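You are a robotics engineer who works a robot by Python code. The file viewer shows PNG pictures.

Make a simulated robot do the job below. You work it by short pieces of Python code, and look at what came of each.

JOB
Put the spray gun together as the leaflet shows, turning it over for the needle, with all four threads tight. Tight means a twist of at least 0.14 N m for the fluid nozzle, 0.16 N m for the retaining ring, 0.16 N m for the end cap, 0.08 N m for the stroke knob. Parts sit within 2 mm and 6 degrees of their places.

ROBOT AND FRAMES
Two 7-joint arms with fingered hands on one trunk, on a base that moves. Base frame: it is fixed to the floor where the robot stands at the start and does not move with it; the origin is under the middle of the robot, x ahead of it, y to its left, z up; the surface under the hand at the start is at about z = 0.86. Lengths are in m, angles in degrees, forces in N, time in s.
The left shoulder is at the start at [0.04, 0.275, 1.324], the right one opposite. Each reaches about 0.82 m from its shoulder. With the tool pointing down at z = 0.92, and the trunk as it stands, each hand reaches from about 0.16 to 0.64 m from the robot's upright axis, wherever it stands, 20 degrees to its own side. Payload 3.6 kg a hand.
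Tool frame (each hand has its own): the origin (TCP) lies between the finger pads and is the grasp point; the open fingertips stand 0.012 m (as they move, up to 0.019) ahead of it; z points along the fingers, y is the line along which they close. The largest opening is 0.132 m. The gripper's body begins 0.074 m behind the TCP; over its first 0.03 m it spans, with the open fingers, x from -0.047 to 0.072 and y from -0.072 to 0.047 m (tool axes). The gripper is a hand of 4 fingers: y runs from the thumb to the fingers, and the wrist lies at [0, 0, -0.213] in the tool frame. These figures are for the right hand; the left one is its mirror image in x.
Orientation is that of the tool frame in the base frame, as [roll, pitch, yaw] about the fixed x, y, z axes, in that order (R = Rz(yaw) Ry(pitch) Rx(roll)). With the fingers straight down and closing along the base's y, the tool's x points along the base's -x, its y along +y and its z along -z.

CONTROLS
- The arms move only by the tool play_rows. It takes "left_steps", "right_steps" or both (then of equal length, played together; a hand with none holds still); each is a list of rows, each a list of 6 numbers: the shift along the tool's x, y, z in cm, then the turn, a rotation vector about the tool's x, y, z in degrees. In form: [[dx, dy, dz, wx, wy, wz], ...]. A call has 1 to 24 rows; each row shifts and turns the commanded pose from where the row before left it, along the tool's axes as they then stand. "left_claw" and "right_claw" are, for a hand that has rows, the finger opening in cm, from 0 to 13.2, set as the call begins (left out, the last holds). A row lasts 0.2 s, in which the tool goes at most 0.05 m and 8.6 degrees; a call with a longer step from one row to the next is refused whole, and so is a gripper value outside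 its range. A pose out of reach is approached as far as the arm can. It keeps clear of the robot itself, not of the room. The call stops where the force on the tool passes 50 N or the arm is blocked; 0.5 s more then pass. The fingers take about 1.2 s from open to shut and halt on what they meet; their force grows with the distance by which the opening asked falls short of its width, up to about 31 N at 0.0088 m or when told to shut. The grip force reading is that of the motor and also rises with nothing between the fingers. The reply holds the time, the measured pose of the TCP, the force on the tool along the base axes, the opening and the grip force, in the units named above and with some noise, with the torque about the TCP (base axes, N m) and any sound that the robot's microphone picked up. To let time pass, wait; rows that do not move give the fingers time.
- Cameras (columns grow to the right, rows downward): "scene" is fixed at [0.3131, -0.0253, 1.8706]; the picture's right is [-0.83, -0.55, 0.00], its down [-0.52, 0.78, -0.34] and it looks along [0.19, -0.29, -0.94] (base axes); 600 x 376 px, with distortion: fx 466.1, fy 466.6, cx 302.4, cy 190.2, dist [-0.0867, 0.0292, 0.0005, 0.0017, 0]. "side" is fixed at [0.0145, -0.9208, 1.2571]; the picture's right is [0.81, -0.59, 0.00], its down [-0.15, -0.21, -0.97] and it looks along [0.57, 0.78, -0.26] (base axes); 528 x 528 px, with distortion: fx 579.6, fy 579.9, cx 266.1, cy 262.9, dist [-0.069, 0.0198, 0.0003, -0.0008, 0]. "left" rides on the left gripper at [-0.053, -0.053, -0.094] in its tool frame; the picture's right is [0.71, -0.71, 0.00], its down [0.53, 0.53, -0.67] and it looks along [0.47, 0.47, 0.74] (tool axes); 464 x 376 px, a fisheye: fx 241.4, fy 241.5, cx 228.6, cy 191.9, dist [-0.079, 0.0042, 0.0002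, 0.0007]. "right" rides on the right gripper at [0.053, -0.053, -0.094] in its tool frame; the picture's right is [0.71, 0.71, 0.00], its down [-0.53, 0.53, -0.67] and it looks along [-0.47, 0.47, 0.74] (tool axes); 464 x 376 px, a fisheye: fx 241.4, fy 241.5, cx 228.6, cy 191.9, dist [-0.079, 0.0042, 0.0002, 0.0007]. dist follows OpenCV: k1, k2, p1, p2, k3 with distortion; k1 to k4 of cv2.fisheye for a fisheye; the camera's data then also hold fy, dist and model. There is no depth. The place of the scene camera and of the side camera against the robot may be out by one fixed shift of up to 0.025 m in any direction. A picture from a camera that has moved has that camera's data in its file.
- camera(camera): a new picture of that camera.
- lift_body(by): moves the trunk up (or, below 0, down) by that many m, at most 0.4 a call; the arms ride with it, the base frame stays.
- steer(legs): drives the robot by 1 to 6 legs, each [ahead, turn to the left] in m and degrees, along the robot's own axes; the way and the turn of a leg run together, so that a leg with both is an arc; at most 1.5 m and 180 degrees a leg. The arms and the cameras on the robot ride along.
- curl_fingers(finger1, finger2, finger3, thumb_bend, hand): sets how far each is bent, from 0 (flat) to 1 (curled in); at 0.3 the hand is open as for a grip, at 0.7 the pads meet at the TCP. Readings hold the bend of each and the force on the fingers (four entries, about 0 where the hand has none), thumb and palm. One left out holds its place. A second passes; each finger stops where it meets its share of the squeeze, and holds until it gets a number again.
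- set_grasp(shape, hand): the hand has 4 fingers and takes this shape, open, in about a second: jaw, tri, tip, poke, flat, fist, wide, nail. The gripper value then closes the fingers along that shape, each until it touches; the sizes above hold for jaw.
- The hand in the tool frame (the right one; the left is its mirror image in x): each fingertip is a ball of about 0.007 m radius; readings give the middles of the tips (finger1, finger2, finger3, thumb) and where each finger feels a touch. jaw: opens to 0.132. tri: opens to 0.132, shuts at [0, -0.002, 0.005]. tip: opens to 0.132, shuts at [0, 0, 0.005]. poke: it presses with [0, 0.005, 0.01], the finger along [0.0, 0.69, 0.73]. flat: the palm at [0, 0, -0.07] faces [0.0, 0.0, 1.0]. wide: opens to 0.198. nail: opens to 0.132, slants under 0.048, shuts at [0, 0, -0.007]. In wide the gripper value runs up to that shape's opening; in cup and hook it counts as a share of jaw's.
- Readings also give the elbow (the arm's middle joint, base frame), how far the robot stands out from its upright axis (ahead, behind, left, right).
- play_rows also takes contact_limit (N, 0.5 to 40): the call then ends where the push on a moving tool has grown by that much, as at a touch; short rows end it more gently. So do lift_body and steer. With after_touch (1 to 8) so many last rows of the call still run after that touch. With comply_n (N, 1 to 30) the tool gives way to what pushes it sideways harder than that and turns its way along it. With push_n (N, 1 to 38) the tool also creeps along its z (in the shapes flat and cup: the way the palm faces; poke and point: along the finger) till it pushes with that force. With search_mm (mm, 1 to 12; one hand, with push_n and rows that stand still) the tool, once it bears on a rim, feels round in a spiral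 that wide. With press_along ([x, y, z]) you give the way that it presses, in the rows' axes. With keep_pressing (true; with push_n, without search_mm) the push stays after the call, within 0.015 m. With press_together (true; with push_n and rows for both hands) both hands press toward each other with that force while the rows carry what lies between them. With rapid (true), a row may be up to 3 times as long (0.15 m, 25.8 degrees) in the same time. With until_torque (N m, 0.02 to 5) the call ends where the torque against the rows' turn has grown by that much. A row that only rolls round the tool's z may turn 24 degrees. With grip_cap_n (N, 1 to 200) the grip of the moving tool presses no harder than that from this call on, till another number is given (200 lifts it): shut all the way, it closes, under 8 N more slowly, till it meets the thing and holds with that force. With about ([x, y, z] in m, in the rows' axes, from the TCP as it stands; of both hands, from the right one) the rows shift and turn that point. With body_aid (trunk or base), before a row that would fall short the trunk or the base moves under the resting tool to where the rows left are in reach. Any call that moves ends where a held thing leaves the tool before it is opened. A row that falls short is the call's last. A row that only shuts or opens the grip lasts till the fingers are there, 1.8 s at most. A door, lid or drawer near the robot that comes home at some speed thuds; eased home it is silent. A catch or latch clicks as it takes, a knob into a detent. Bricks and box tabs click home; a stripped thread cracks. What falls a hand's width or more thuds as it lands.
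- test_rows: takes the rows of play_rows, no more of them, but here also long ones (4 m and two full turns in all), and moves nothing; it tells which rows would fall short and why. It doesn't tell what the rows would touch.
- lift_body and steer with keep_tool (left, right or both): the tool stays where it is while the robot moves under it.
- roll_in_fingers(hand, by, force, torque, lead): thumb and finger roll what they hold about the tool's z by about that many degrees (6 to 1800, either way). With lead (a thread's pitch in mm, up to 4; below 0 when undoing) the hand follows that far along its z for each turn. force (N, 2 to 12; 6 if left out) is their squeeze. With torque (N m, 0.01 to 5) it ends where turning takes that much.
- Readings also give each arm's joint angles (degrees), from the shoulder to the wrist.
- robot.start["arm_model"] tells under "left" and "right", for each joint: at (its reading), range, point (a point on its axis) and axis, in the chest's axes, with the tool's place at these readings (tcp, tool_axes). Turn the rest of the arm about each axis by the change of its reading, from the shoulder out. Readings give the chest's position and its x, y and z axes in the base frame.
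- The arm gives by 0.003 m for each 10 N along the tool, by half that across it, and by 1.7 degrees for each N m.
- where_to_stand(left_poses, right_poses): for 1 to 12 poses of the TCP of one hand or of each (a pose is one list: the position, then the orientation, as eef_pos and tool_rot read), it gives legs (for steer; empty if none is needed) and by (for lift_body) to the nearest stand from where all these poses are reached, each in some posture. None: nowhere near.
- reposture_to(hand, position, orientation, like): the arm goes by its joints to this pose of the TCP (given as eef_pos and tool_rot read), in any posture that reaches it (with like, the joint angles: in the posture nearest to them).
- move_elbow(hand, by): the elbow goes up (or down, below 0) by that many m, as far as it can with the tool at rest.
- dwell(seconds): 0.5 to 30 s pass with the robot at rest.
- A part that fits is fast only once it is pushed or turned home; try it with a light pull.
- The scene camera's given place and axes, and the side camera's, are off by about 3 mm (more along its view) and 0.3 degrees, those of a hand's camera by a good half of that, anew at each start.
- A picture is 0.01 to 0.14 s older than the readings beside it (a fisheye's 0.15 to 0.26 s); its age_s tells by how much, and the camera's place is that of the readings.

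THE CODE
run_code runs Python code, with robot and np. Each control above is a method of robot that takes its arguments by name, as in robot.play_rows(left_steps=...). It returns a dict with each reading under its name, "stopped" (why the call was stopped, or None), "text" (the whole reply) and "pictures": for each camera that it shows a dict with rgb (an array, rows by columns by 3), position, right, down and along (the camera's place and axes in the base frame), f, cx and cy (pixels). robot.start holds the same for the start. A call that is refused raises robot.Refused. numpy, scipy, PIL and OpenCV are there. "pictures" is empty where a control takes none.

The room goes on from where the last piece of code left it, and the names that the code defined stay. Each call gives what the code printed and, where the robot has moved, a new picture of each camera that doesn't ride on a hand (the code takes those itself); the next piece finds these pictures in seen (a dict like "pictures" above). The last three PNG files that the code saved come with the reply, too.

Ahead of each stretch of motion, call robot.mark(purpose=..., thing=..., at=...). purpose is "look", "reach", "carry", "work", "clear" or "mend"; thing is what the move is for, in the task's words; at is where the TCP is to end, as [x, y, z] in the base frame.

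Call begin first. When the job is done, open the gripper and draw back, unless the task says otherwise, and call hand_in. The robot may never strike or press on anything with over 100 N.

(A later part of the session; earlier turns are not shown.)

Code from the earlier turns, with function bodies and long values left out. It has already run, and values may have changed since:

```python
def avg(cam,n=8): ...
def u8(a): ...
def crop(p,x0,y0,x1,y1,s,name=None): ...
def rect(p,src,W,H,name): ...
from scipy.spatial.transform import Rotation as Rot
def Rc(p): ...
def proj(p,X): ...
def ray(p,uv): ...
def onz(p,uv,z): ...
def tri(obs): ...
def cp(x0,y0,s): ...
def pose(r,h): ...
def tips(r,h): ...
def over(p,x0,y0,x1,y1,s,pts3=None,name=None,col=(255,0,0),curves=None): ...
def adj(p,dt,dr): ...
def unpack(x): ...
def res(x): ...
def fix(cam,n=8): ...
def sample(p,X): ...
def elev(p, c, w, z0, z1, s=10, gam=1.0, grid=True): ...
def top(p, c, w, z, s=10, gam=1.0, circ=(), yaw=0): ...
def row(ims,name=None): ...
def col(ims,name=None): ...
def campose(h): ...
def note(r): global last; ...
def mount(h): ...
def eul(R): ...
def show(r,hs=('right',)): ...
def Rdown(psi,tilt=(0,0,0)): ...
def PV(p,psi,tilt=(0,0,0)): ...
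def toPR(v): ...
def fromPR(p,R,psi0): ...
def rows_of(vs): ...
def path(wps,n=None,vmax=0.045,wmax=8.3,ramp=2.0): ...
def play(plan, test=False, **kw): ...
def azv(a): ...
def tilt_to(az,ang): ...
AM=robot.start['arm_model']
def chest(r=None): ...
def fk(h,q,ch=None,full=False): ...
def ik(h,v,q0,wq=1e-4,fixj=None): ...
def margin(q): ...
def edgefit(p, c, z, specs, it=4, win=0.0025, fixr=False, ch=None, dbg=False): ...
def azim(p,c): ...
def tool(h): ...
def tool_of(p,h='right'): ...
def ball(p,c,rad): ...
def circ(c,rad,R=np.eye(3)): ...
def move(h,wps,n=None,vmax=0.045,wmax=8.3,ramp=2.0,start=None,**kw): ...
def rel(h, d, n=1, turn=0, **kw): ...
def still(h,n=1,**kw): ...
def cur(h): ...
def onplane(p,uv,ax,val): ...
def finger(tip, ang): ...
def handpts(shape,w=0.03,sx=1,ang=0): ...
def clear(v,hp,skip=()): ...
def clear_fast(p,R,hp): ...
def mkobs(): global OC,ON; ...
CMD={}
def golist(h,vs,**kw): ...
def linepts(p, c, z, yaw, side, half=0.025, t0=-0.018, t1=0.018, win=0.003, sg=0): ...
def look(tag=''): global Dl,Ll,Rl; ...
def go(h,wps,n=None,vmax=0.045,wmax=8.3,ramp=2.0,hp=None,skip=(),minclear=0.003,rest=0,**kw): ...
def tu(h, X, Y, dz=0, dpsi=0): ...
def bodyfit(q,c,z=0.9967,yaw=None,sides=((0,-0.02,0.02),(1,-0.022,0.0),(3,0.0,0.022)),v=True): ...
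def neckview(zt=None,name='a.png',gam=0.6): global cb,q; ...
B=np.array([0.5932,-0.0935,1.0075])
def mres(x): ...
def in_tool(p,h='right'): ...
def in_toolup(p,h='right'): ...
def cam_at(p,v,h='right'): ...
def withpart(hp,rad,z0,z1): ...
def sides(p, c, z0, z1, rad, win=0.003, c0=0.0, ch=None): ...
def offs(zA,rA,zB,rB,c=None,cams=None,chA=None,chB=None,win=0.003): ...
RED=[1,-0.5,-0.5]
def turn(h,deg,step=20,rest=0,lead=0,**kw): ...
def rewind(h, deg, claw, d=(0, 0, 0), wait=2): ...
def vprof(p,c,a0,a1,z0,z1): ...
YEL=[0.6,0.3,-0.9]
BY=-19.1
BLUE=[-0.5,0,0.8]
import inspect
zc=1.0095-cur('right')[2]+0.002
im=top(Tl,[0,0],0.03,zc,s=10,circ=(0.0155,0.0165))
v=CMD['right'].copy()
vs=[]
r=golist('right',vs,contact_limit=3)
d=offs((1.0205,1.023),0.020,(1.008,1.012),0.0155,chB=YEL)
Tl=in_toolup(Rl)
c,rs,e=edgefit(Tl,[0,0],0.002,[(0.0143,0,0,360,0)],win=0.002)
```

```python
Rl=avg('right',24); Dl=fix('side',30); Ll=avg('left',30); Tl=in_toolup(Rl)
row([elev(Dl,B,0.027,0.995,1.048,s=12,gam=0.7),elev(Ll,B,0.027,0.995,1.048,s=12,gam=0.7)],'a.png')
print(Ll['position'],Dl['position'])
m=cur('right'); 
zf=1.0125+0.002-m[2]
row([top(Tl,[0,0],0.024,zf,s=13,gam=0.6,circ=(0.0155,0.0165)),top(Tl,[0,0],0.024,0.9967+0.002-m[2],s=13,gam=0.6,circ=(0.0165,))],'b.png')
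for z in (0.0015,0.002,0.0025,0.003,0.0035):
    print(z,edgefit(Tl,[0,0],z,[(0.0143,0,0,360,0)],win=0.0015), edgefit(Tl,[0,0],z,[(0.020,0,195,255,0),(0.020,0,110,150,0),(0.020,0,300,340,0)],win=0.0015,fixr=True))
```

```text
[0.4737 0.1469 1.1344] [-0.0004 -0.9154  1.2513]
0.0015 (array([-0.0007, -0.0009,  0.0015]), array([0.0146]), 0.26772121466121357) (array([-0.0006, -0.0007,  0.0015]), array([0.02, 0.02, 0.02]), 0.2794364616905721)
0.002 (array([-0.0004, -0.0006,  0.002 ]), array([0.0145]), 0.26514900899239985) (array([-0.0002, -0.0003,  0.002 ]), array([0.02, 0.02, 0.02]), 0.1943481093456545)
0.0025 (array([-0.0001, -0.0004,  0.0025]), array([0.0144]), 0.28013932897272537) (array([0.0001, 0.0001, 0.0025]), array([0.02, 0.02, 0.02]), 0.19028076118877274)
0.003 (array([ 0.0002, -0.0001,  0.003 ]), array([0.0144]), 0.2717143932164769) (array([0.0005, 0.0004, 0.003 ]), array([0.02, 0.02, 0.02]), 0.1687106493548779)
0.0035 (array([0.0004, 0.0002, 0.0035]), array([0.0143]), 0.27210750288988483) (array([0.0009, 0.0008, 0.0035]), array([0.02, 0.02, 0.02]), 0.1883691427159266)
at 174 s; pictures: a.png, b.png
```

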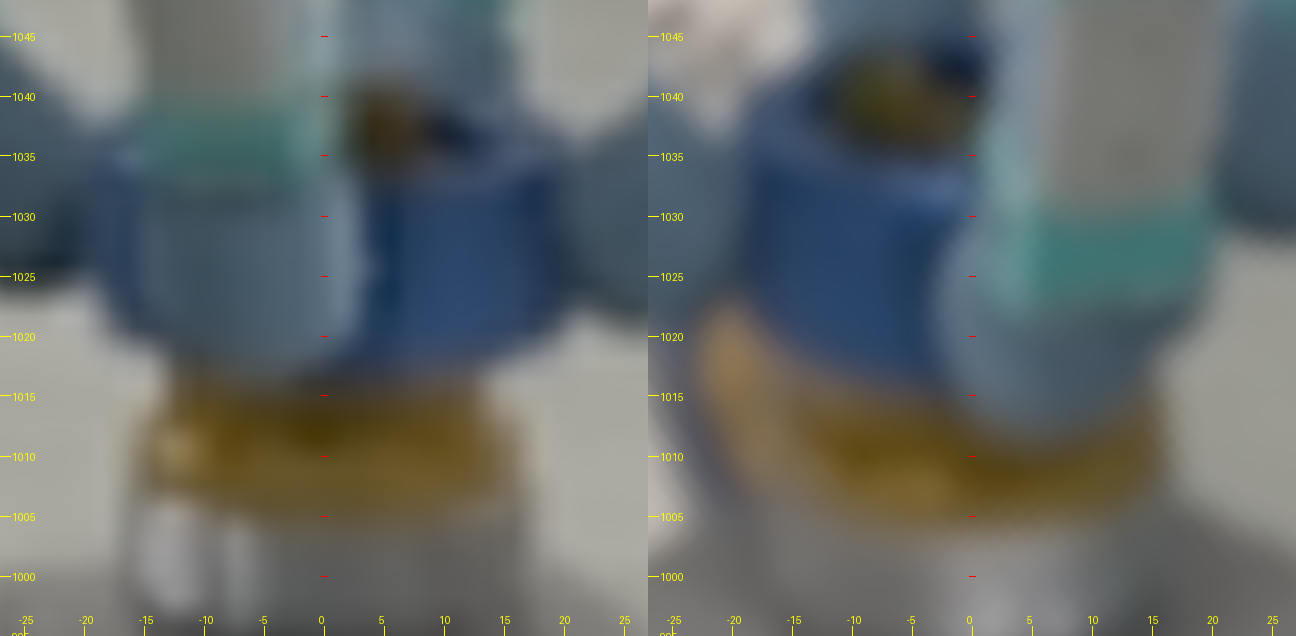

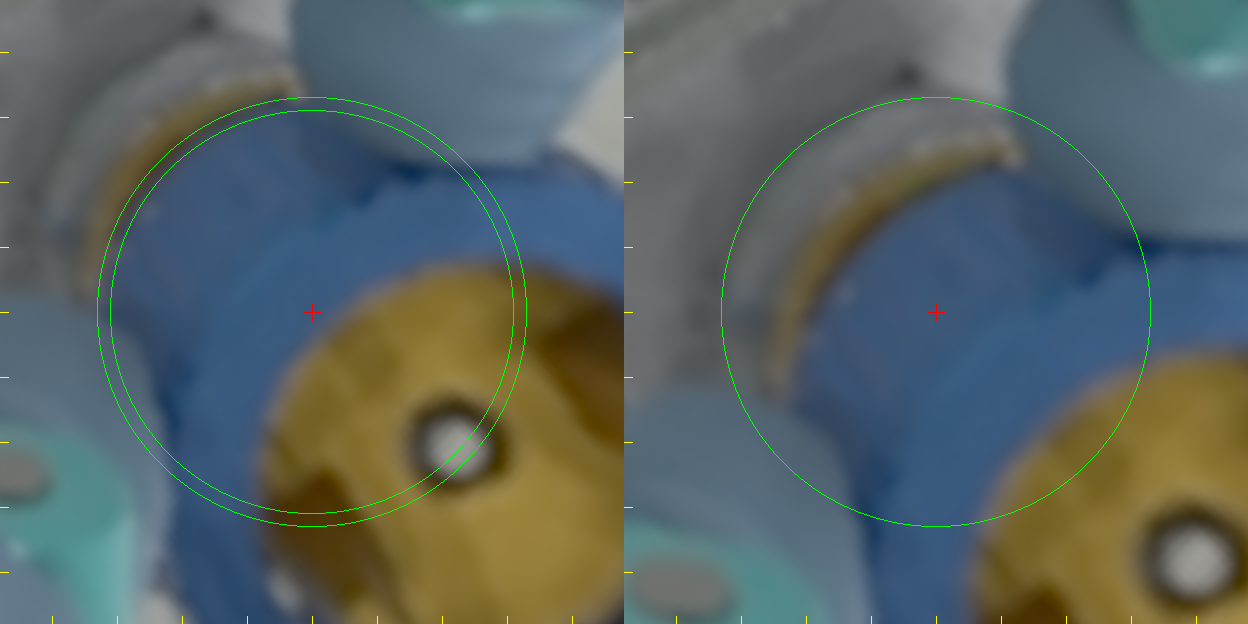

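```python
v=CMD['right'].copy(); v[0]-=0.0010; v[1]+=0.0004
vs=[]
for z in [1.0363,1.0355,1.034,1.032,1.029,1.0265,1.0245,1.023,1.0215,1.02,1.0185,1.017,1.0155]:
    w=v.copy(); w[2]=z; vs.append(w)
r=golist('right',vs,contact_limit=4); show(r)
if r['stopped']: CMD['right'][:2]=v[:2]; CMD['right'][3:]=v[3:]
look(); print(cur('right'))
row([elev(Dl,B,0.035,0.98,1.06,s=7),elev(Ll,B,0.035,0.98,1.06,s=7)],'a.png'); crop(Rl,100,40,364,300,3,'b.png')
```

```text
STOP: stopped in row 12 (right hand): the force on the tool changed by as much as was asked; the commanded pose now lies on the row's line, as far along as the tool got
t 176.6 stopped: stopped in row 12 (right hand): the force on the tool changed by as much as was asked; the commanded pose now lies on the row's line, as far along as the tool got
right pos [0.5942, -0.0941, 1.022] rot [-179.9, 0.0, 130.1] F [1.9, -0.1, 3.0] T [0.0, 0.02, 0.0] w 0.0358 gf 10.1 jaw
   ff [8.3, 10.0, 9.3, 0.0, 9.4, 0.1] tips [[0.0236, 0.0002, 0.0041], [0.0002, 0.024, 0.0048], [-0.0243, -0.0001, 0.0046], [-0.0004, -0.0227, 0.005]] q [85.9, 19.3, -82.6, 82.6, -92.2, 79.7, -152.1]
   extra {'right_touch': [[0.0193, 0.0, 0.0053], [0.0006, 0.0195, 0.0051], [-0.0193, -0.0006, 0.0051], [-0.0002, -0.0198, 0.0049]], "right joints allow a turn about the tool's z of": [320.0, -20.0], 'stopped in row 12 (right hand)': "the force on the tool changed by as much as was asked; the commanded pose now lies on the row's line, as far along as the tool got"}
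[  0.5933  -0.0944   1.0219  -0.0816   0.1278   0.     490.157 ]
at 177 s; pictures: scene, side, a.png, b.png
```

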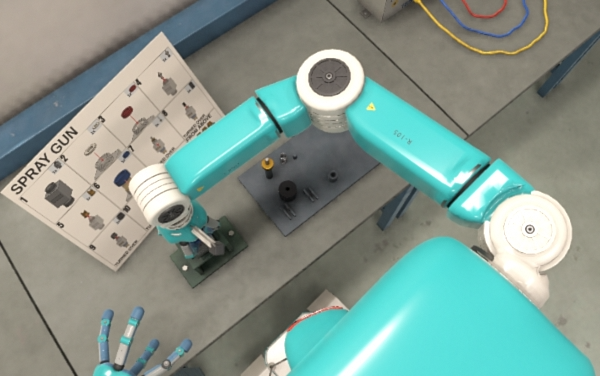

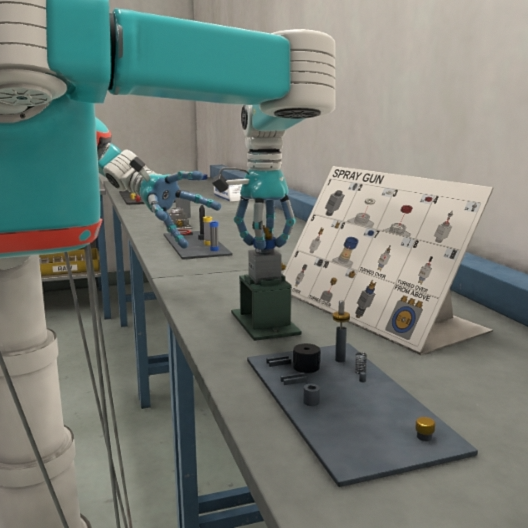

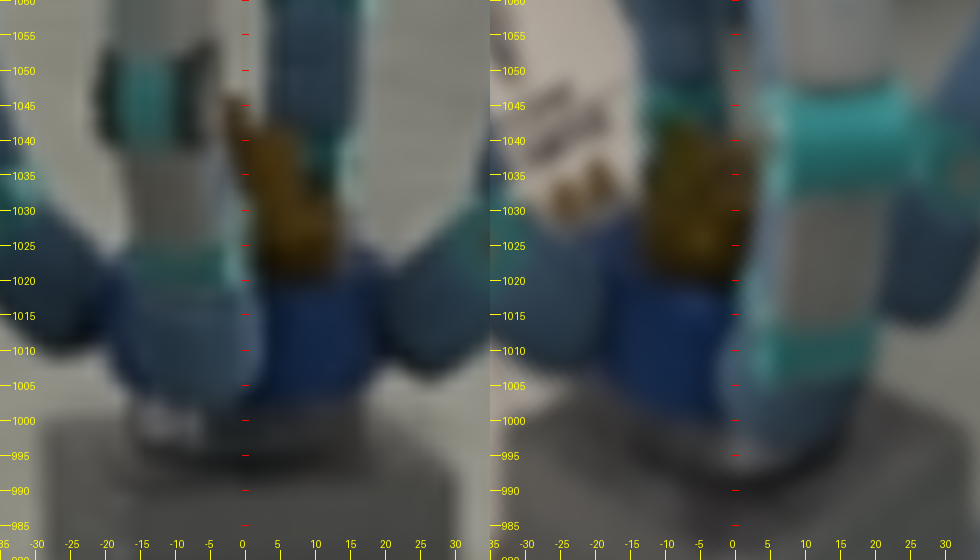

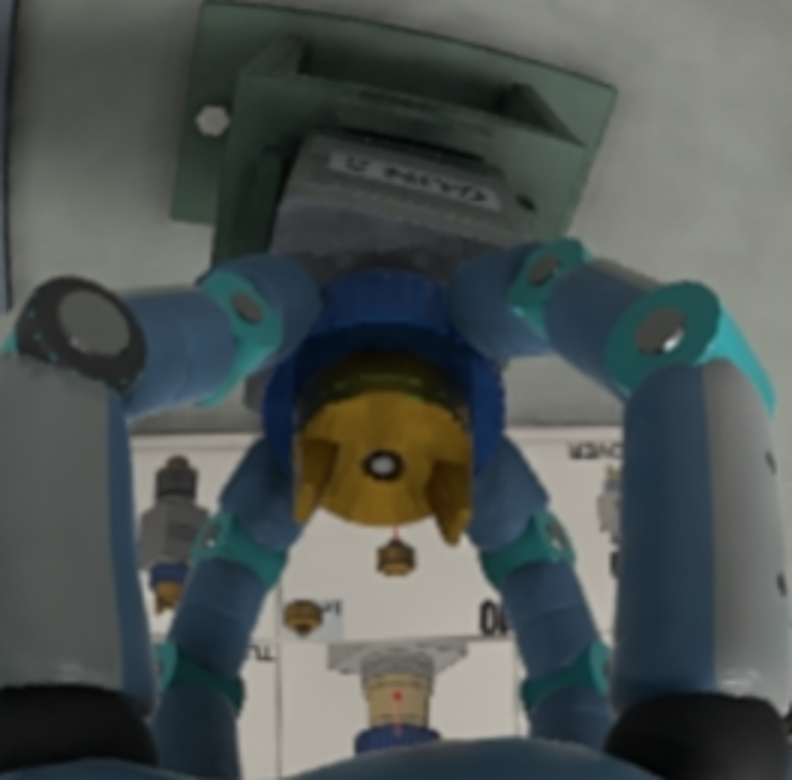

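```python
def hornview(name=None):
    m=cur('right'); T=in_toolup(Rl); yaw=BY-m[6]
    return top(T,[0,0],0.024,1.0445+0.002-m[2],s=10,gam=0.7,yaw=yaw,circ=(0.013,))
h0=hornview()
robot.mark(purpose='work',thing='retaining ring',at=[float(B[0]),float(B[1]),1.017])
rel('right',[0.0004,0,0],1); CMD['right'][0]+=0.0004
r=turn('right',300,step=15,rest=2,push_n=2,until_torque=0.08); show(r)
look()
row([h0,hornview()],'b.png')
row([elev(Dl,B,0.035,0.98,1.06,s=7),elev(Ll,B,0.035,0.98,1.06,s=7)],'a.png')
```

```text
turned 300.1 now [  0.5935  -0.0947   1.0212  -0.1462   0.0671   0.     190.0244]
t 182.2 stopped: None
right pos [0.5938, -0.0935, 1.0209] rot [-179.9, -0.1, -170.0] F [1.4, -1.2, 3.0] T [-0.02, -0.05, 0.04] w 0.0358 gf 10.4 jaw
   ff [8.0, 9.2, 9.9, 0.1, 10.3, 0.0] tips [[0.0236, 0.0002, 0.0041], [0.0002, 0.024, 0.0048], [-0.0243, -0.0001, 0.0046], [-0.0004, -0.0227, 0.005]] q [81.8, 18.5, -77.3, 82.4, -97.0, 84.4, 147.4]
   extra {'left_mean force': [0.11, 0.33, 0.04], 'right_mean force': [2.12, -0.42, 1.78], 'right_touch': [[0.0199, 0.0006, 0.0053], [-0.0003, 0.0202, 0.0051], [-0.0201, -0.0003, 0.0054], [-0.0002, -0.0201, 0.0054]], "right joints allow a turn about the tool's z of": [20.0, -320.0]}
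at 182 s; pictures: scene, side, b.png, a.png
```

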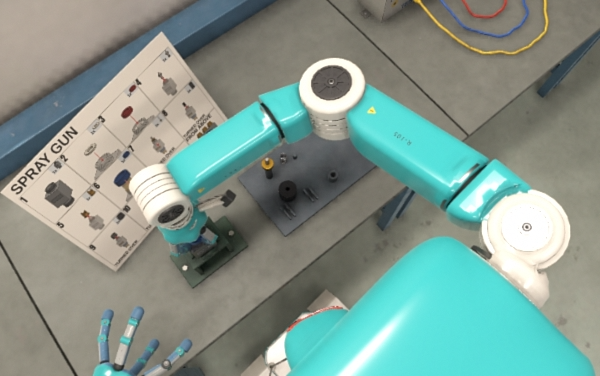

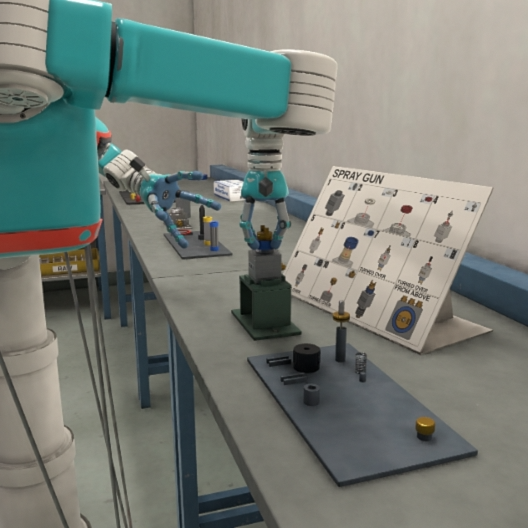

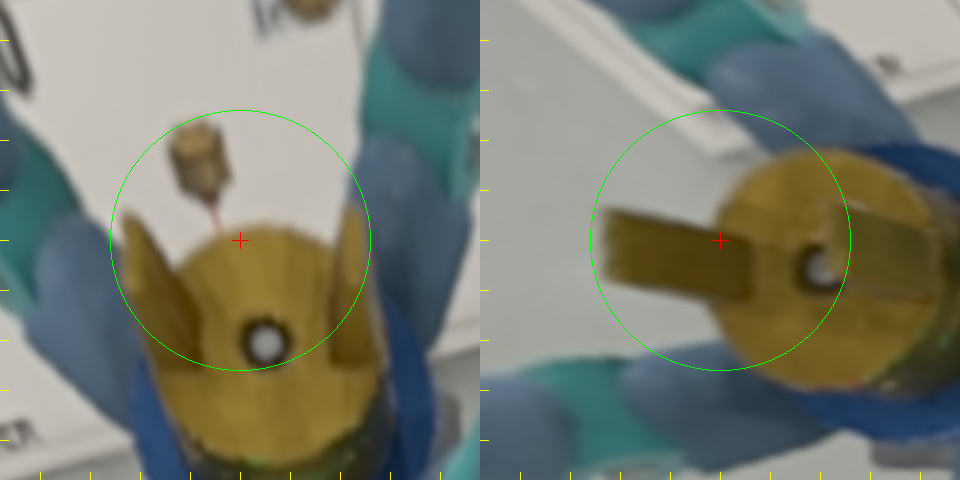

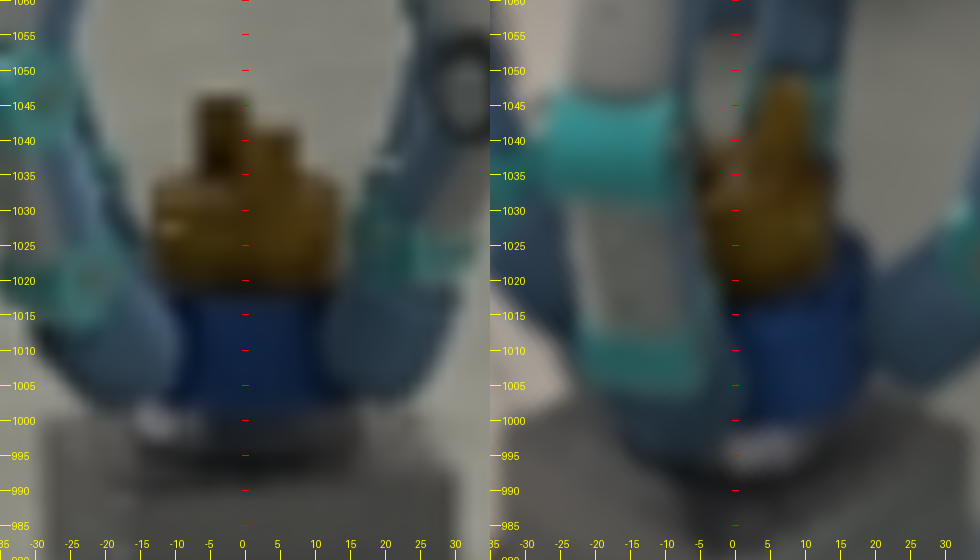

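```python
def stroke(d=(0,0,0.0),deg=300,claw=5.0,cap=10,push=2,ut=0.08,step=20):
    rewind('right',deg,claw,d)
    r=still('right',3,right_claw=0,grip_cap_n=cap); print('grip w',r['right_gripper_width'],r['right_finger forces'],r['right_wrist_force'])
    r=turn('right',deg,step=step,rest=2,push_n=push,until_torque=ut)
    print(r['stopped'],r['right_wrist_torque'],r.get('right_mean force'),r['right_gripper_width'])
    return r
r=stroke((0.0005,0,0.0003)); show(r)
look()
row([elev(Dl,B,0.035,0.98,1.06,s=7),hornview()],'a.png')
```

```text
grip w 0.0353 [8.8, 8.5, 9.5, 0.0, 9.3, 0.0] [0.1, -1.2, 0.5]
turned 299.9 now [  0.5928  -0.0936   1.0193  -0.0033   0.2442   0.     190.0532]
None [-0.04, -0.02, 0.04] [0.64, -2.36, 1.93] 0.0359
t 192.2 stopped: None
right pos [0.5935, -0.0925, 1.0194] rot [179.9, -0.2, -169.9] F [1.6, -1.2, 2.8] T [-0.04, -0.02, 0.04] w 0.0359 gf 10.5 jaw
   ff [8.8, 8.5, 9.6, 0.1, 10.7, 0.0] tips [[0.0239, 0.0002, 0.005], [0.0004, 0.0238, 0.0055], [-0.0237, 0.0008, 0.0056], [0.0, -0.0239, 0.0046]] q [83.1, 18.5, -79.4, 82.1, -95.2, 82.5, 147.6]
   extra {'left_mean force': [-0.1, -0.3, -0.23], 'right_mean force': [0.64, -2.36, 1.93], 'right_touch': [[0.0196, 0.0003, 0.0054], [0.0001, 0.0196, 0.0045], [-0.0204, -0.0001, 0.0052], [0.0006, -0.0197, 0.0045]], "right joints allow a turn about the tool's z of": [20.0, -320.0]}
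at 192 s; pictures: scene, side, a.png
```

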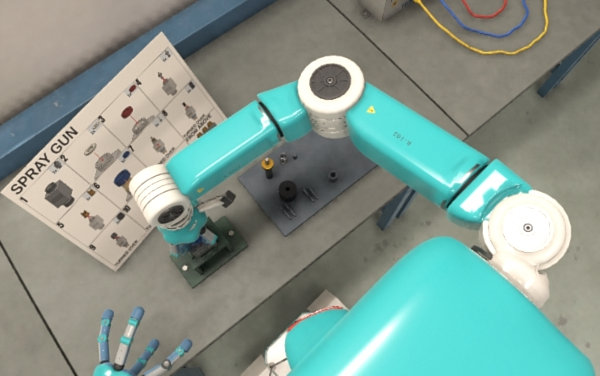

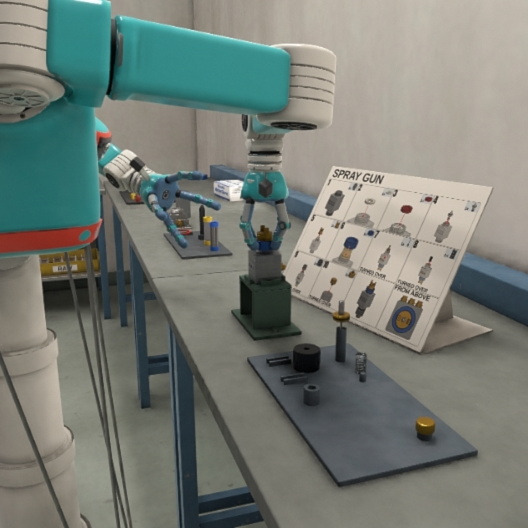

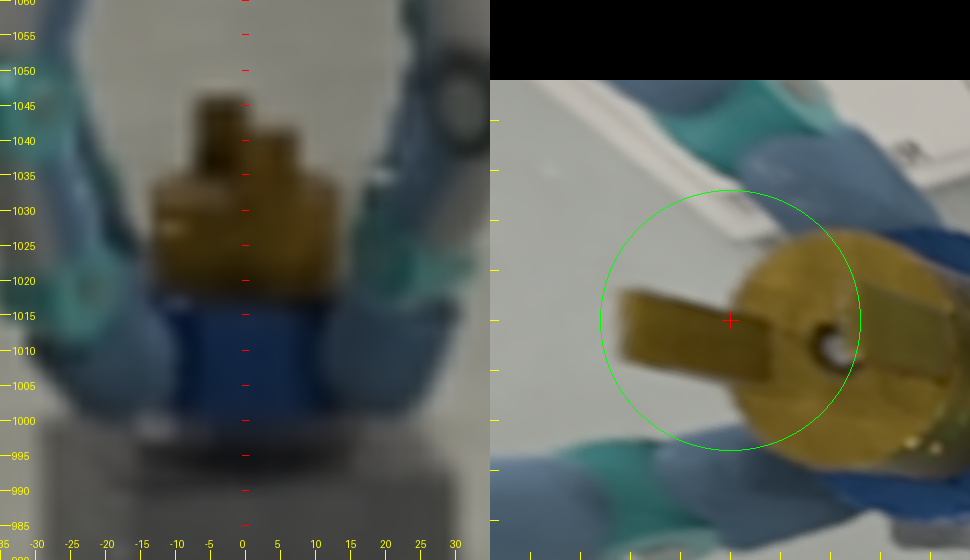

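```python
for d in [(0.0001,-0.0006,0.0005),(0,0,0.0005)]:
    r=stroke(d)
    look(); 
    if r['stopped']: break
show(r)
row([elev(Dl,B,0.035,0.98,1.06,s=7),hornview()],'a.png')
```

```text
grip w 0.0367 [8.2, 8.3, 8.7, 0.0, 9.1, 0.0] [0.6, -0.9, 0.4]
turned 299.7 now [  0.593   -0.0939   1.0173  -0.1739   0.192    0.     190.2486]
None [0.01, -0.07, 0.01] [1.68, -1.39, 1.87] 0.0364
grip w 0.0359 [5.6, 5.8, 6.4, 0.0, 6.9, 0.0] [-0.8, -0.6, -0.3]
turned 299.9 now [  0.5927  -0.0949   1.016   -0.5165   0.1358   0.     190.1865]
None [-0.04, -0.04, 0.02] [1.33, -1.34, 1.64] 0.0364
t 210.9 stopped: None
right pos [0.5935, -0.0937, 1.0152] rot [-179.5, -0.2, -169.8] F [0.8, -1.6, 1.3] T [-0.04, -0.04, 0.02] w 0.0364 gf 9.9 jaw
   ff [8.9, 8.4, 9.5, 0.1, 10.5, 0.0] tips [[0.0242, 0.0005, 0.0045], [-0.0003, 0.024, 0.005], [-0.0233, 0.0005, 0.0045], [0.0003, -0.0246, 0.0048]] q [84.2, 18.6, -81.4, 82.0, -94.2, 81.0, 147.6]
   extra {'left_mean force': [0.5, 0.42, -0.43], 'right_mean force': [1.33, -1.34, 1.64], 'right_touch': [[0.0193, 0.0003, 0.0042], [0.0003, 0.0198, 0.0034], [-0.0201, 0.0002, 0.0048], [0.0008, -0.0206, 0.0054]], "right joints allow a turn about the tool's z of": [20.0, -320.0]}
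at 211 s; pictures: scene, side, a.png
```

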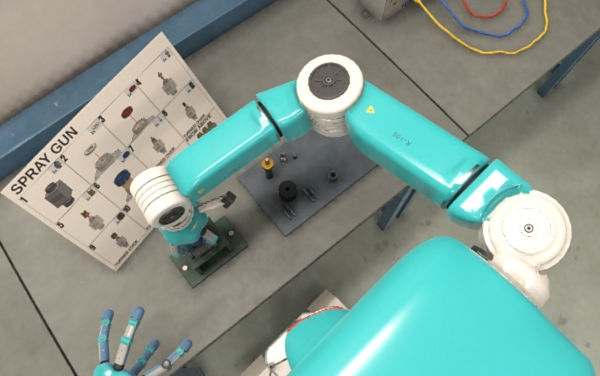

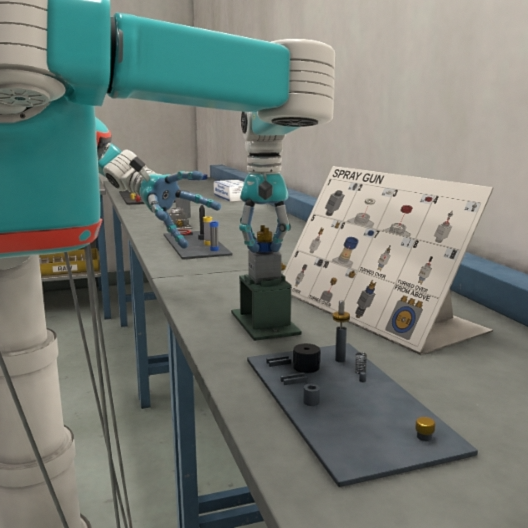

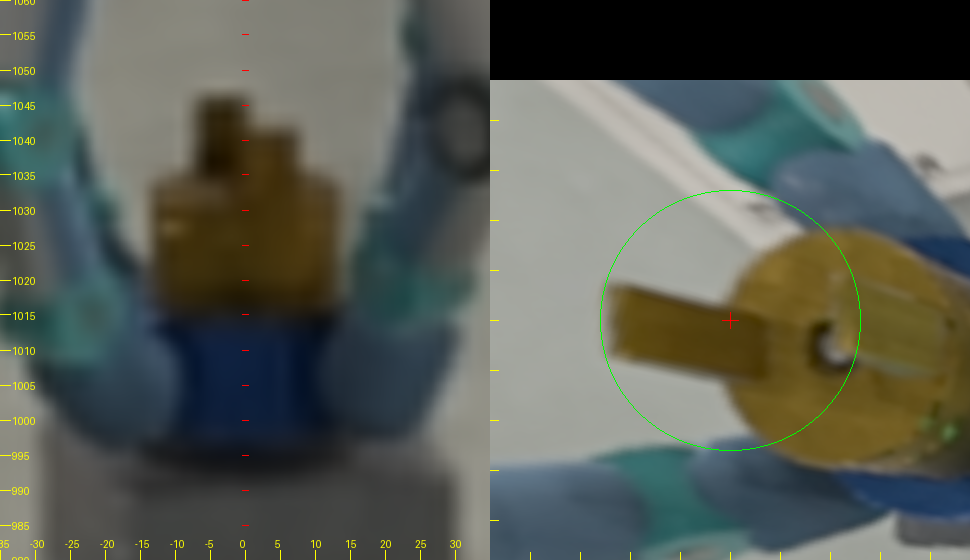

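```python
r=stroke((0.0003,-0.0002,0.0016),step=14,ut=0.07,push=1.5)
show(r); look()
row([elev(Dl,B,0.035,0.98,1.06,s=7),hornview()],'a.png')
```

```text
grip w 0.0366 [7.0, 7.0, 7.7, 0.0, 8.2, 0.0] [-0.1, -1.5, 0.5]
turned 229.7 now [  0.5947  -0.0945   1.0148   0.1088  -0.0051   0.     260.4951]
stopped in row 19 (right hand): the torque grew by the amount asked; the commanded pose is now the measured one [-0.01, 0.0, -0.18] None 0.0363
t 221.0 stopped: stopped in row 19 (right hand): the torque grew by the amount asked; the commanded pose is now the measured one
right pos [0.5948, -0.0946, 1.0144] rot [180.0, 0.1, -99.5] F [1.0, -0.1, 2.6] T [-0.01, 0.0, -0.18] w 0.0363 gf 9.5 jaw
   ff [8.5, 8.9, 9.7, 0.0, 10.7, 0.0] tips [[0.0237, -0.0001, 0.0043], [-0.0005, 0.0243, 0.0044], [-0.0238, -0.0004, 0.0056], [-0.0002, -0.0246, 0.0055]] q [85.1, 19.0, -82.8, 82.2, -93.0, 79.2, 77.3]
   extra {'right_touch': [[0.02, -0.0009, 0.0043], [0.0002, 0.0202, 0.0047], [-0.0208, 0.0001, 0.0049], [0.0004, -0.0205, 0.0056]], "right joints allow a turn about the tool's z of": [90.0, -240.0], 'stopped in row 19 (right hand)': 'the torque grew by the amount asked; the commanded pose is now the measured one'}
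at 221 s; pictures: scene, side, a.png
```

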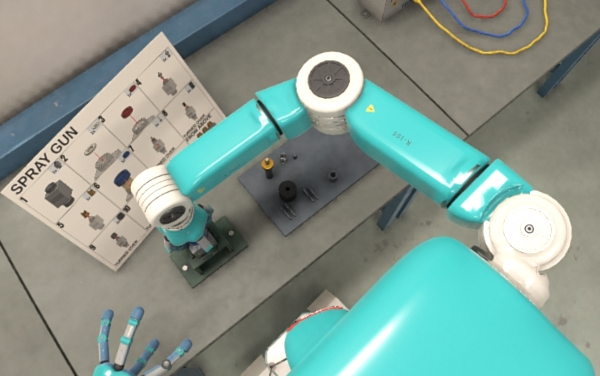

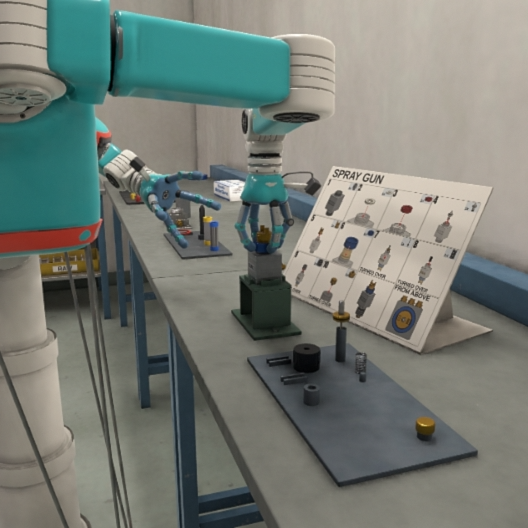

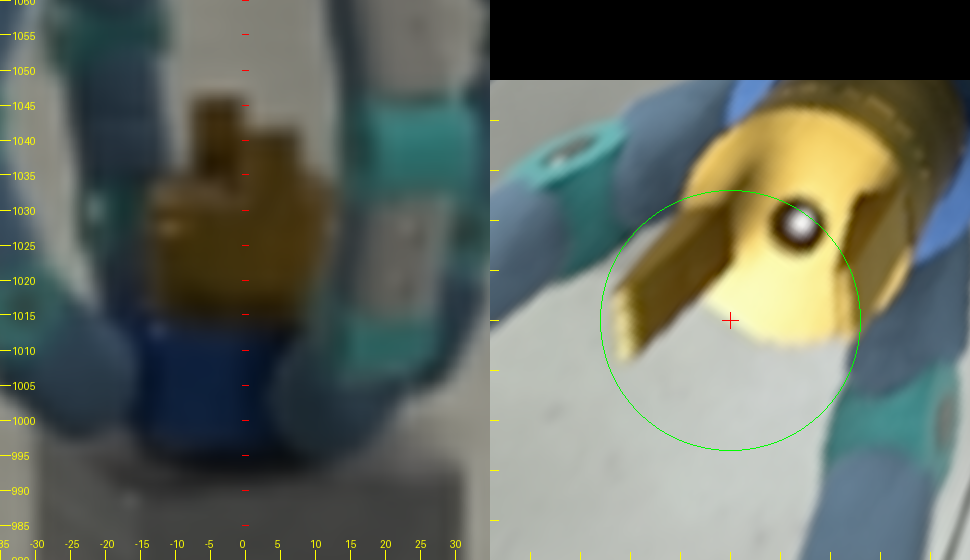

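```python
r=turn('right',30,step=2,until_torque=0.36); print(r['stopped'],r['right_wrist_torque'],r['right_wrist_force'])
r=still('right',1); print(r['right_wrist_torque'],r['right_wrist_force'],r['right_finger forces'])
look()
row([elev(Dl,B,0.035,0.98,1.06,s=7),hornview()],'a.png')
```

```text
turned 18.7 now [  0.5944  -0.0945   1.0147  -0.0719  -0.1391  -0.     241.7743]
stopped in row 12 (right hand): the torque grew by the amount asked; the commanded pose is now the measured one [-0.01, 0.0, 0.32] [0.4, -2.1, 3.5]
[-0.04, -0.04, 0.29] [0.3, -2.1, 2.2] [9.8, 9.6, 8.1, 0.0, 11.0, 0.0]
at 225 s; pictures: scene, side, a.png
```

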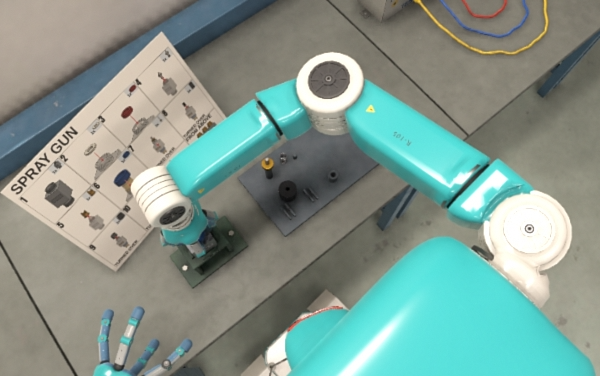

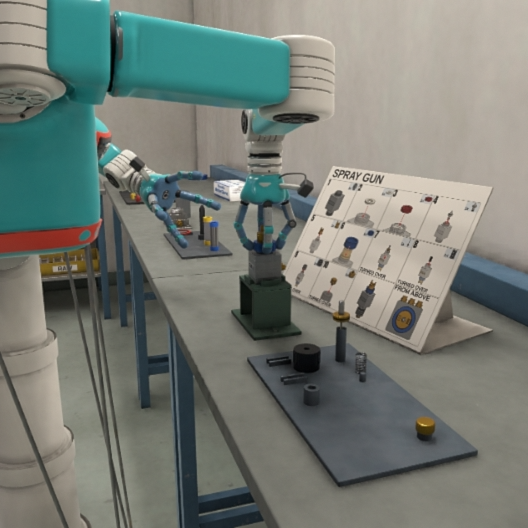

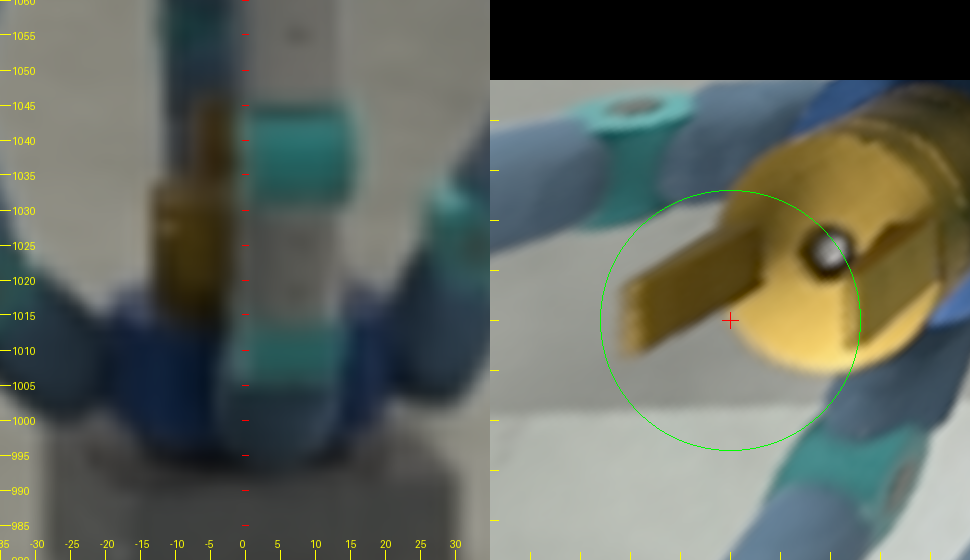

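```python
print(AM['right']['range'],AM['left']['range'])
CMD['left']=cur('left'); print(CMD['left'],CMD['right'])
U=azv(BY); V=azv(BY+90)
qR=np.array(last['right_joint angles']); qL=np.array(last['left_joint angles']); print(qR,qL)
def track(h,pr,q0,wq=2e-3):
    q=np.array(q0,float); out=[]
    for v in pr:
        q,e=ik(h,v,q,wq=wq); out.append(np.r_[q,e])
    return np.array(out)
H=np.array([0.565,-0.084,1.10])   # body's centre at the hand-over
np.set_printoptions(linewidth=170)
for psi in (250.9,340.9):
    g=PV([B[0],B[1],0.9957],psi); 
    wps=[g,PV([B[0],B[1],1.035],psi),PV([B[0]-0.008,B[1]-0.002,1.08],psi,tilt_to(BY+90,25)),PV(H-V*0.023,psi,tilt_to(BY+90,90))]
    pr=path([CMD['right']]+wps); Q=track('right',pr,qR); print(psi,len(pr)); print(np.round(Q[::3],1)); print(np.round(Q[-1],1))
for psi in (-19.1,70.9,160.9):
    wps=[PV(H+V*0.09,psi,tilt_to(BY-90,90)),PV(H+V*0.023,psi,tilt_to(BY-90,90)),PV([B[0],B[1],1.08],psi),PV([B[0],B[1],0.9957],psi)]
    pr=path([CMD['left']]+wps); Q=track('left',pr,qL); print(psi,len(pr)); print(np.round(Q[::3],1)); print(np.round(Q[-1],1))
```

```text
[[-66.0, 170.0], [-23.0, 147.0], [-147.0, 147.0], [2.0, 144.0], [-164.0, 164.0], [-115.0, 115.0], [-172.0, 172.0]] [[-66.0, 170.0], [-23.0, 147.0], [-147.0, 147.0], [2.0, 144.0], [-164.0, 164.0], [-115.0, 115.0], [-172.0, 172.0]]
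[  0.5434   0.0893   1.0542 -69.5493 -18.5891  -0.     105.2002] [  0.5936  -0.0943   1.0147   0.       0.       0.     241.7743]
[ 84.9  18.8 -82.6  82.1 -93.4  79.5  96.2] [  22.6   79.7  -58.7  132.6 -159.7   -2.3  -53.5]
250.9 16
[[ 84.7  18.9 -82.6  81.9 -93.3  79.5  95.8   0. ]
 [ 86.6  19.8 -81.4  83.  -91.5  81.   87.1   0. ]
 [ 78.5  35.5 -72.  101.9 -94.7  65.2  88.2   0. ]
 [ 63.1  45.3 -64.6 112.  -97.3  44.   80.7   0. ]
 [ 42.4  45.4 -53.8 112.8 -81.8  27.7  51.    0. ]
 [ 24.6  34.2 -39.  107.9 -64.8  34.1  21.    0. ]]
[ 24.6  34.2 -39.  107.9 -64.8  34.1  21.    0. ]
340.9 27
[[ 84.7  18.9 -82.6  81.9 -93.3  79.5  95.8   0. ]
 [ 84.6  18.7 -83.2  81.7 -93.4  78.9  79.4   0. ]
 [ 84.4  18.4 -84.   81.3 -93.5  78.   54.6   0. ]
 [ 84.3  18.1 -84.7  81.  -93.4  77.3  29.9   0. ]
 [ 84.4  18.  -85.4  80.8 -93.3  76.7   5.3   0. ]
 [ 86.8  26.2 -79.1  90.6 -90.4  75.6  -1.7   0. ]
 [ 75.1  40.  -71.2 106.4 -95.5  56.6  -3.    0. ]
 [ 58.7  47.7 -64.2 113.4 -94.6  34.8 -15.2   0. ]
 [ 33.5  41.2 -47.  110.9 -71.7  28.7 -55.3   0. ]]
[ 25.   34.7 -39.7 108.  -63.9  33.4 -69.6   0. ]
-19.1 31
[[  22.8   79.5  -58.9  132.4 -159.7   -2.4  -53.5    0. ]
 [  37.1   81.6  -71.9  127.3 -164.   -12.3  -59.5    0. ]
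 [  53.7   80.   -87.3  118.5 -164.   -27.1  -77.6    0. ]
 [  61.7   75.2  -94.3  109.2 -164.   -40.5  -97.1    0. ]
 [  63.8   68.4  -94.8  100.2 -164.   -51.4 -117.2    0. ]
 [  64.3   55.   -90.8   95.  -163.1  -48.5 -130.5    0. ]
 [  81.8   50.8 -102.2  100.5 -164.   -31.4 -122.2    0. ]
 [ 109.1   41.8 -123.8  102.5 -164.   -24.  -107.2    0. ]
 [ 129.6   21.7 -140.2   97.6 -164.   -28.1  -89.8    0. ]
 [ 138.6    6.  -147.    94.1 -164.   -30.5  -79.5    1.7]
 [ 126.8    2.7 -147.    91.8 -164.   -19.9  -82.5    2.1]]
[ 126.8    2.7 -147.    91.8 -164.   -19.9  -82.5    2.1]
70.9 23
[[  22.8   79.5  -58.9  132.4 -159.7   -2.4  -53.5    0. ]
 [  55.2   79.2  -88.5  117.3 -164.   -28.5  -42.4    0. ]
 [  64.2   60.4  -92.8   94.7 -163.4  -54.   -40.7    0. ]
 [  72.9   50.9  -95.4   98.4 -163.4  -36.4  -36.7    0. ]
 [ 100.1   46.4 -116.7  102.5 -164.   -25.3  -22.8    0. ]
 [ 123.7   29.3 -135.4  100.  -164.   -25.4   -5.6    0. ]
 [ 137.4    7.9 -147.    92.4 -164.   -34.     9.3    0.4]
 [ 128.5    2.9 -147.    92.3 -164.   -21.1    8.     2. ]]
[ 126.7    2.7 -147.    91.8 -164.   -19.9    7.5    2.1]
160.9 29
[[  22.8   79.5  -58.9  132.4 -159.7   -2.4  -53.5    0. ]
 [  42.    82.   -77.3  126.5 -157.8  -14.2  -35.1    0. ]
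 [  59.3   78.7  -93.4  116.1 -160.6  -30.8   -5.4    0. ]
 [  67.3   71.8 -100.7  105.4 -159.5  -45.7   19.     0. ]
 [  71.4   60.4 -103.8   95.  -154.6  -56.4   40.5    0. ]
 [  78.4   50.  -103.7   98.1 -151.6  -39.3   43.8    0. ]
 [ 102.1   45.3 -120.1  102.4 -155.8  -26.6   60.1    0. ]
 [ 124.9   28.  -137.5  100.  -157.5  -26.1   78.9    0. ]
 [ 137.4    7.9 -147.    92.4 -164.   -34.1   99.3    0.4]
 [ 128.5    3.  -147.    92.3 -164.   -21.1   98.     2. ]]
[ 126.7    2.7 -147.    91.9 -164.   -19.9   97.5    2.1]
at 225 s; pictures: none, as the robot has not moved
```

```python
for psi in (-19.1,70.9,160.9,250.9):
    wps=[PV([B[0],B[1],0.9957],psi),PV([B[0],B[1],1.08],psi),PV(H+V*0.023,psi,tilt_to(BY-90,90)),PV(H+V*0.10,psi,tilt_to(BY-90,90))]
    best=None
    for j7 in (-120,0,120):
        q,e=ik('left',wps[0],[75,35,-70,85,-90,70,j7],wq=2e-3)
        if best is None or e<best[1]-1e-3: best=(q,e)
    pr=path(wps); Q=track('left',pr,best[0]); print(psi,len(pr)); print(np.round(Q[::3],1)); print(np.round(Q[-1],1))
print(fk('left',qL,full=True)[2])
print(last['left_elbow'] if 'left_elbow' in last else [k for k in last])
```

```text
-19.1 18
[[ 79.6  20.1 -80.   83.6 -98.4  81.2 161.7   0. ]
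 [ 86.5  23.7 -74.1  87.3 -91.3  87.9 162.9   0. ]
 [ 74.5  35.2 -64.3  98.2 -89.   72.9 157.3   0. ]
 [ 58.4  40.7 -54.2 102.4 -81.6  58.6 143.1   0. ]
 [ 40.5  37.5 -42.1  99.8 -67.1  53.2 120.1   0. ]
 [ 27.3  33.8 -30.   94.2 -52.   62.  100.9   0. ]]
[ 25.9  37.3 -26.6  92.1 -48.5  67.3  98.8   0. ]
70.9 18
[[  80.5   20.3  -81.2   83.6  -97.3   80.1 -108.2    0. ]
 [  87.5   24.   -75.4   87.3  -90.3   86.8 -107.1    0. ]
 [  75.5   35.7  -65.7   98.2  -88.    71.7 -112.8    0. ]
 [  59.4   41.4  -55.6  102.4  -80.6   57.4 -127.1    0. ]
 [  41.2   38.2  -43.3   99.8  -65.9   52.3 -150.5    0. ]
 [  27.7   34.5  -31.    94.2  -51.    61.3 -169.7    0. ]]
[  26.3   38.   -27.6   92.1  -47.5   66.7 -171.9    0. ]
160.9 18
[[ 81.3  20.4 -82.2  83.6 -96.5  79.3 -18.1   0. ]
 [ 88.2  24.2 -76.4  87.4 -89.5  86.  -17.1   0. ]
 [ 76.3  36.  -66.8  98.3 -87.3  70.7 -22.8   0. ]
 [ 60.1  41.9 -56.7 102.5 -79.8  56.4 -37.3   0. ]
 [ 41.7  38.8 -44.2  99.9 -65.1  51.5 -60.9   0. ]
 [ 28.1  35.1 -31.7  94.3 -50.1  60.7 -80.2   0. ]]
[ 26.6  38.6 -28.3  92.1 -46.7  66.2 -82.4   0. ]
250.9 18
[[ 78.4  19.9 -78.4  83.6 -99.7  82.6  71.5   0. ]
 [ 85.3  23.3 -72.5  87.3 -92.7  89.4  72.8   0. ]
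 [ 73.1  34.5 -62.4  98.2 -90.2  74.5  67.3   0. ]
 [ 57.1  39.8 -52.3 102.4 -82.9  60.2  53.4   0. ]
 [ 39.6  36.5 -40.6  99.8 -68.5  54.6  30.7   0. ]
 [ 26.8  32.9 -28.7  94.2 -53.4  62.9  11.8   0. ]]
[ 25.5  36.3 -25.3  92.1 -49.9  68.2   9.6   0. ]
[[0.2331 0.1935 1.2951]
 [0.2546 0.2581 1.2965]
 [0.2896 0.3438 1.2829]
 [0.3916 0.5327 1.2338]
 [0.4382 0.4618 1.1875]
 [0.4905 0.2853 1.1208]
 [0.5041 0.2348 1.1037]]
[0.393, 0.5335, 1.2315]
at 225 s; pictures: none, as the robot has not moved
```

```python
def eul(v):
    p,R=toPR(v); return [float(x) for x in p],[float(x) for x in Rot.from_matrix(R).as_euler('xyz',degrees=True)]
for H in (np.array([0.565,-0.084,1.10]),np.array([0.545,-0.077,1.10])):
  for psi,j7 in ((160.9,-82),(250.9,10)):
    Lpre=PV(H+V*0.13,psi,tilt_to(BY-90,90))
    q1,e=ik('left',Lpre,[26,45,-32,95,-47,66,j7],wq=2e-3); print(psi,np.round(q1,1),e,eul(Lpre))
    for t in np.linspace(0,1,7):
        p,R,P_=fk('left',qL+(q1-qL)*t,full=True); print('  ',np.round(p,3),np.round(R[:,2],2),np.round(P_[3],3),np.round(P_[5],3))
```

```text
160.9 [ 26.6  42.3 -28.4  90.1 -42.3  68.9 -85.3] 0.0003544665931469071 ([0.6075383268672835, 0.03884335858047901, 1.1], [-90.00000000000004, 0.0, 160.9])
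   [0.543 0.09  1.055] [ 0.25 -0.92 -0.31] [0.392 0.533 1.234] [0.491 0.285 1.121]
   [0.609 0.098 1.028] [ 0.39 -0.83 -0.41] [0.403 0.519 1.207] [0.527 0.273 1.116]
   [0.645 0.102 1.001] [ 0.39 -0.75 -0.53] [0.414 0.502 1.181] [0.563 0.263 1.114]
   [0.652 0.093 0.985] [ 0.26 -0.75 -0.6 ] [0.423 0.482 1.157] [0.596 0.254 1.113]
   [0.639 0.071 0.993] [ 0.06 -0.83 -0.56] [0.431 0.46  1.135] [0.626 0.248 1.112]
   [0.619 0.047 1.033] [-0.16 -0.92 -0.35] [0.438 0.436 1.115] [0.654 0.243 1.108]
   [0.608 0.039 1.1  ] [-0.33 -0.94 -0.  ] [0.443 0.41  1.097] [0.677 0.24  1.1  ]
solution.py:74: UserWarning: Gimbal lock detected. Setting third angle to zero since it is not possible to uniquely determine all angles.
250.9 [ 26.5  42.1 -28.   90.1 -42.6  69.1   4.9] 0.00039178407419022607 ([0.6075383268672835, 0.03884335858047901, 1.1], [70.89999999999996, -89.99999999999997, 0.0])
   [0.543 0.09  1.055] [ 0.25 -0.92 -0.31] [0.392 0.533 1.234] [0.491 0.285 1.121]
   [0.61  0.098 1.029] [ 0.39 -0.83 -0.41] [0.403 0.519 1.206] [0.527 0.273 1.116]
   [0.646 0.102 1.002] [ 0.39 -0.75 -0.53] [0.414 0.502 1.18 ] [0.563 0.262 1.114]
   [0.652 0.093 0.985] [ 0.26 -0.75 -0.6 ] [0.423 0.482 1.156] [0.596 0.254 1.113]
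   [0.639 0.071 0.993] [ 0.06 -0.83 -0.56] [0.431 0.46  1.134] [0.626 0.247 1.112]
   [0.62  0.047 1.033] [-0.16 -0.92 -0.35] [0.437 0.435 1.114] [0.654 0.243 1.108]
   [0.608 0.039 1.1  ] [-0.33 -0.94 -0.  ] [0.442 0.409 1.096] [0.677 0.24  1.1  ]
160.9 [ 23.3  44.1 -27.7  95.2 -42.3  67.2 -84.8] 0.00018271454660611784 ([0.5875383268672836, 0.04584335858047901, 1.1], [-90.00000000000004, 0.0, 160.9])
   [0.543 0.09  1.055] [ 0.25 -0.92 -0.31] [0.392 0.533 1.234] [0.491 0.285 1.121]
   [0.603 0.097 1.03 ] [ 0.38 -0.83 -0.41] [0.401 0.52  1.207] [0.523 0.274 1.116]
   [0.634 0.1   1.003] [ 0.37 -0.77 -0.52] [0.41  0.505 1.182] [0.554 0.264 1.114]
   [0.637 0.092 0.987] [ 0.25 -0.77 -0.59] [0.416 0.488 1.158] [0.584 0.256 1.113]
   [0.621 0.072 0.995] [ 0.05 -0.84 -0.55] [0.422 0.468 1.135] [0.611 0.25  1.111]
   [0.6   0.051 1.034] [-0.17 -0.92 -0.34] [0.426 0.447 1.114] [0.636 0.248 1.107]
   [0.588 0.046 1.1  ] [-0.33 -0.94 -0.  ] [0.428 0.424 1.095] [0.657 0.247 1.1  ]
250.9 [ 23.1  43.9 -27.3  95.2 -42.7  67.4   5.5] 0.0002256396272167716 ([0.5875383268672836, 0.04584335858047901, 1.1], [70.89999999999996, -89.99999999999997, 0.0])
   [0.543 0.09  1.055] [ 0.25 -0.92 -0.31] [0.392 0.533 1.234] [0.491 0.285 1.121]
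   [0.603 0.096 1.03 ] [ 0.38 -0.83 -0.41] [0.401 0.52  1.207] [0.523 0.274 1.117]
   [0.634 0.1   1.003] [ 0.38 -0.77 -0.52] [0.409 0.505 1.181] [0.554 0.263 1.114]
   [0.637 0.092 0.988] [ 0.25 -0.77 -0.59] [0.416 0.487 1.157] [0.584 0.255 1.113]
   [0.621 0.072 0.995] [ 0.05 -0.84 -0.54] [0.421 0.468 1.134] [0.611 0.25  1.111]
   [0.601 0.051 1.034] [-0.16 -0.92 -0.34] [0.425 0.446 1.113] [0.636 0.248 1.108]
   [0.588 0.046 1.1  ] [-0.33 -0.94 -0.  ] [0.427 0.423 1.094] [0.657 0.247 1.1  ]
at 225 s; pictures: none, as the robot has not moved
```

```python
S=fix('scene',4); D=fix('side',4)
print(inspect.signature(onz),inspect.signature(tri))
for uv,z in [((115,270),0.862),((238,134),0.862),((1,190),1.125),((163,32),1.125)]:
    print(uv,onz(S,np.array(uv,float),z))
for uv in [(185,258),(232,252),(214,250),(232,200)]:
    print(uv,onz(D,np.array(uv,float),0.865))
crop(Ll,0,0,464,376,2,'a.png')
```

```text
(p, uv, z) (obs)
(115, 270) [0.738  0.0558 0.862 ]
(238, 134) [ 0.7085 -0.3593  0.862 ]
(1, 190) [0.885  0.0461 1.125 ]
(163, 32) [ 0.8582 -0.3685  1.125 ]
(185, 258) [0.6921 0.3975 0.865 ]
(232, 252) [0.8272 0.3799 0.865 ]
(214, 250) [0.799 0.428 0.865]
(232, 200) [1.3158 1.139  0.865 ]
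at 225 s; pictures: a.png
```

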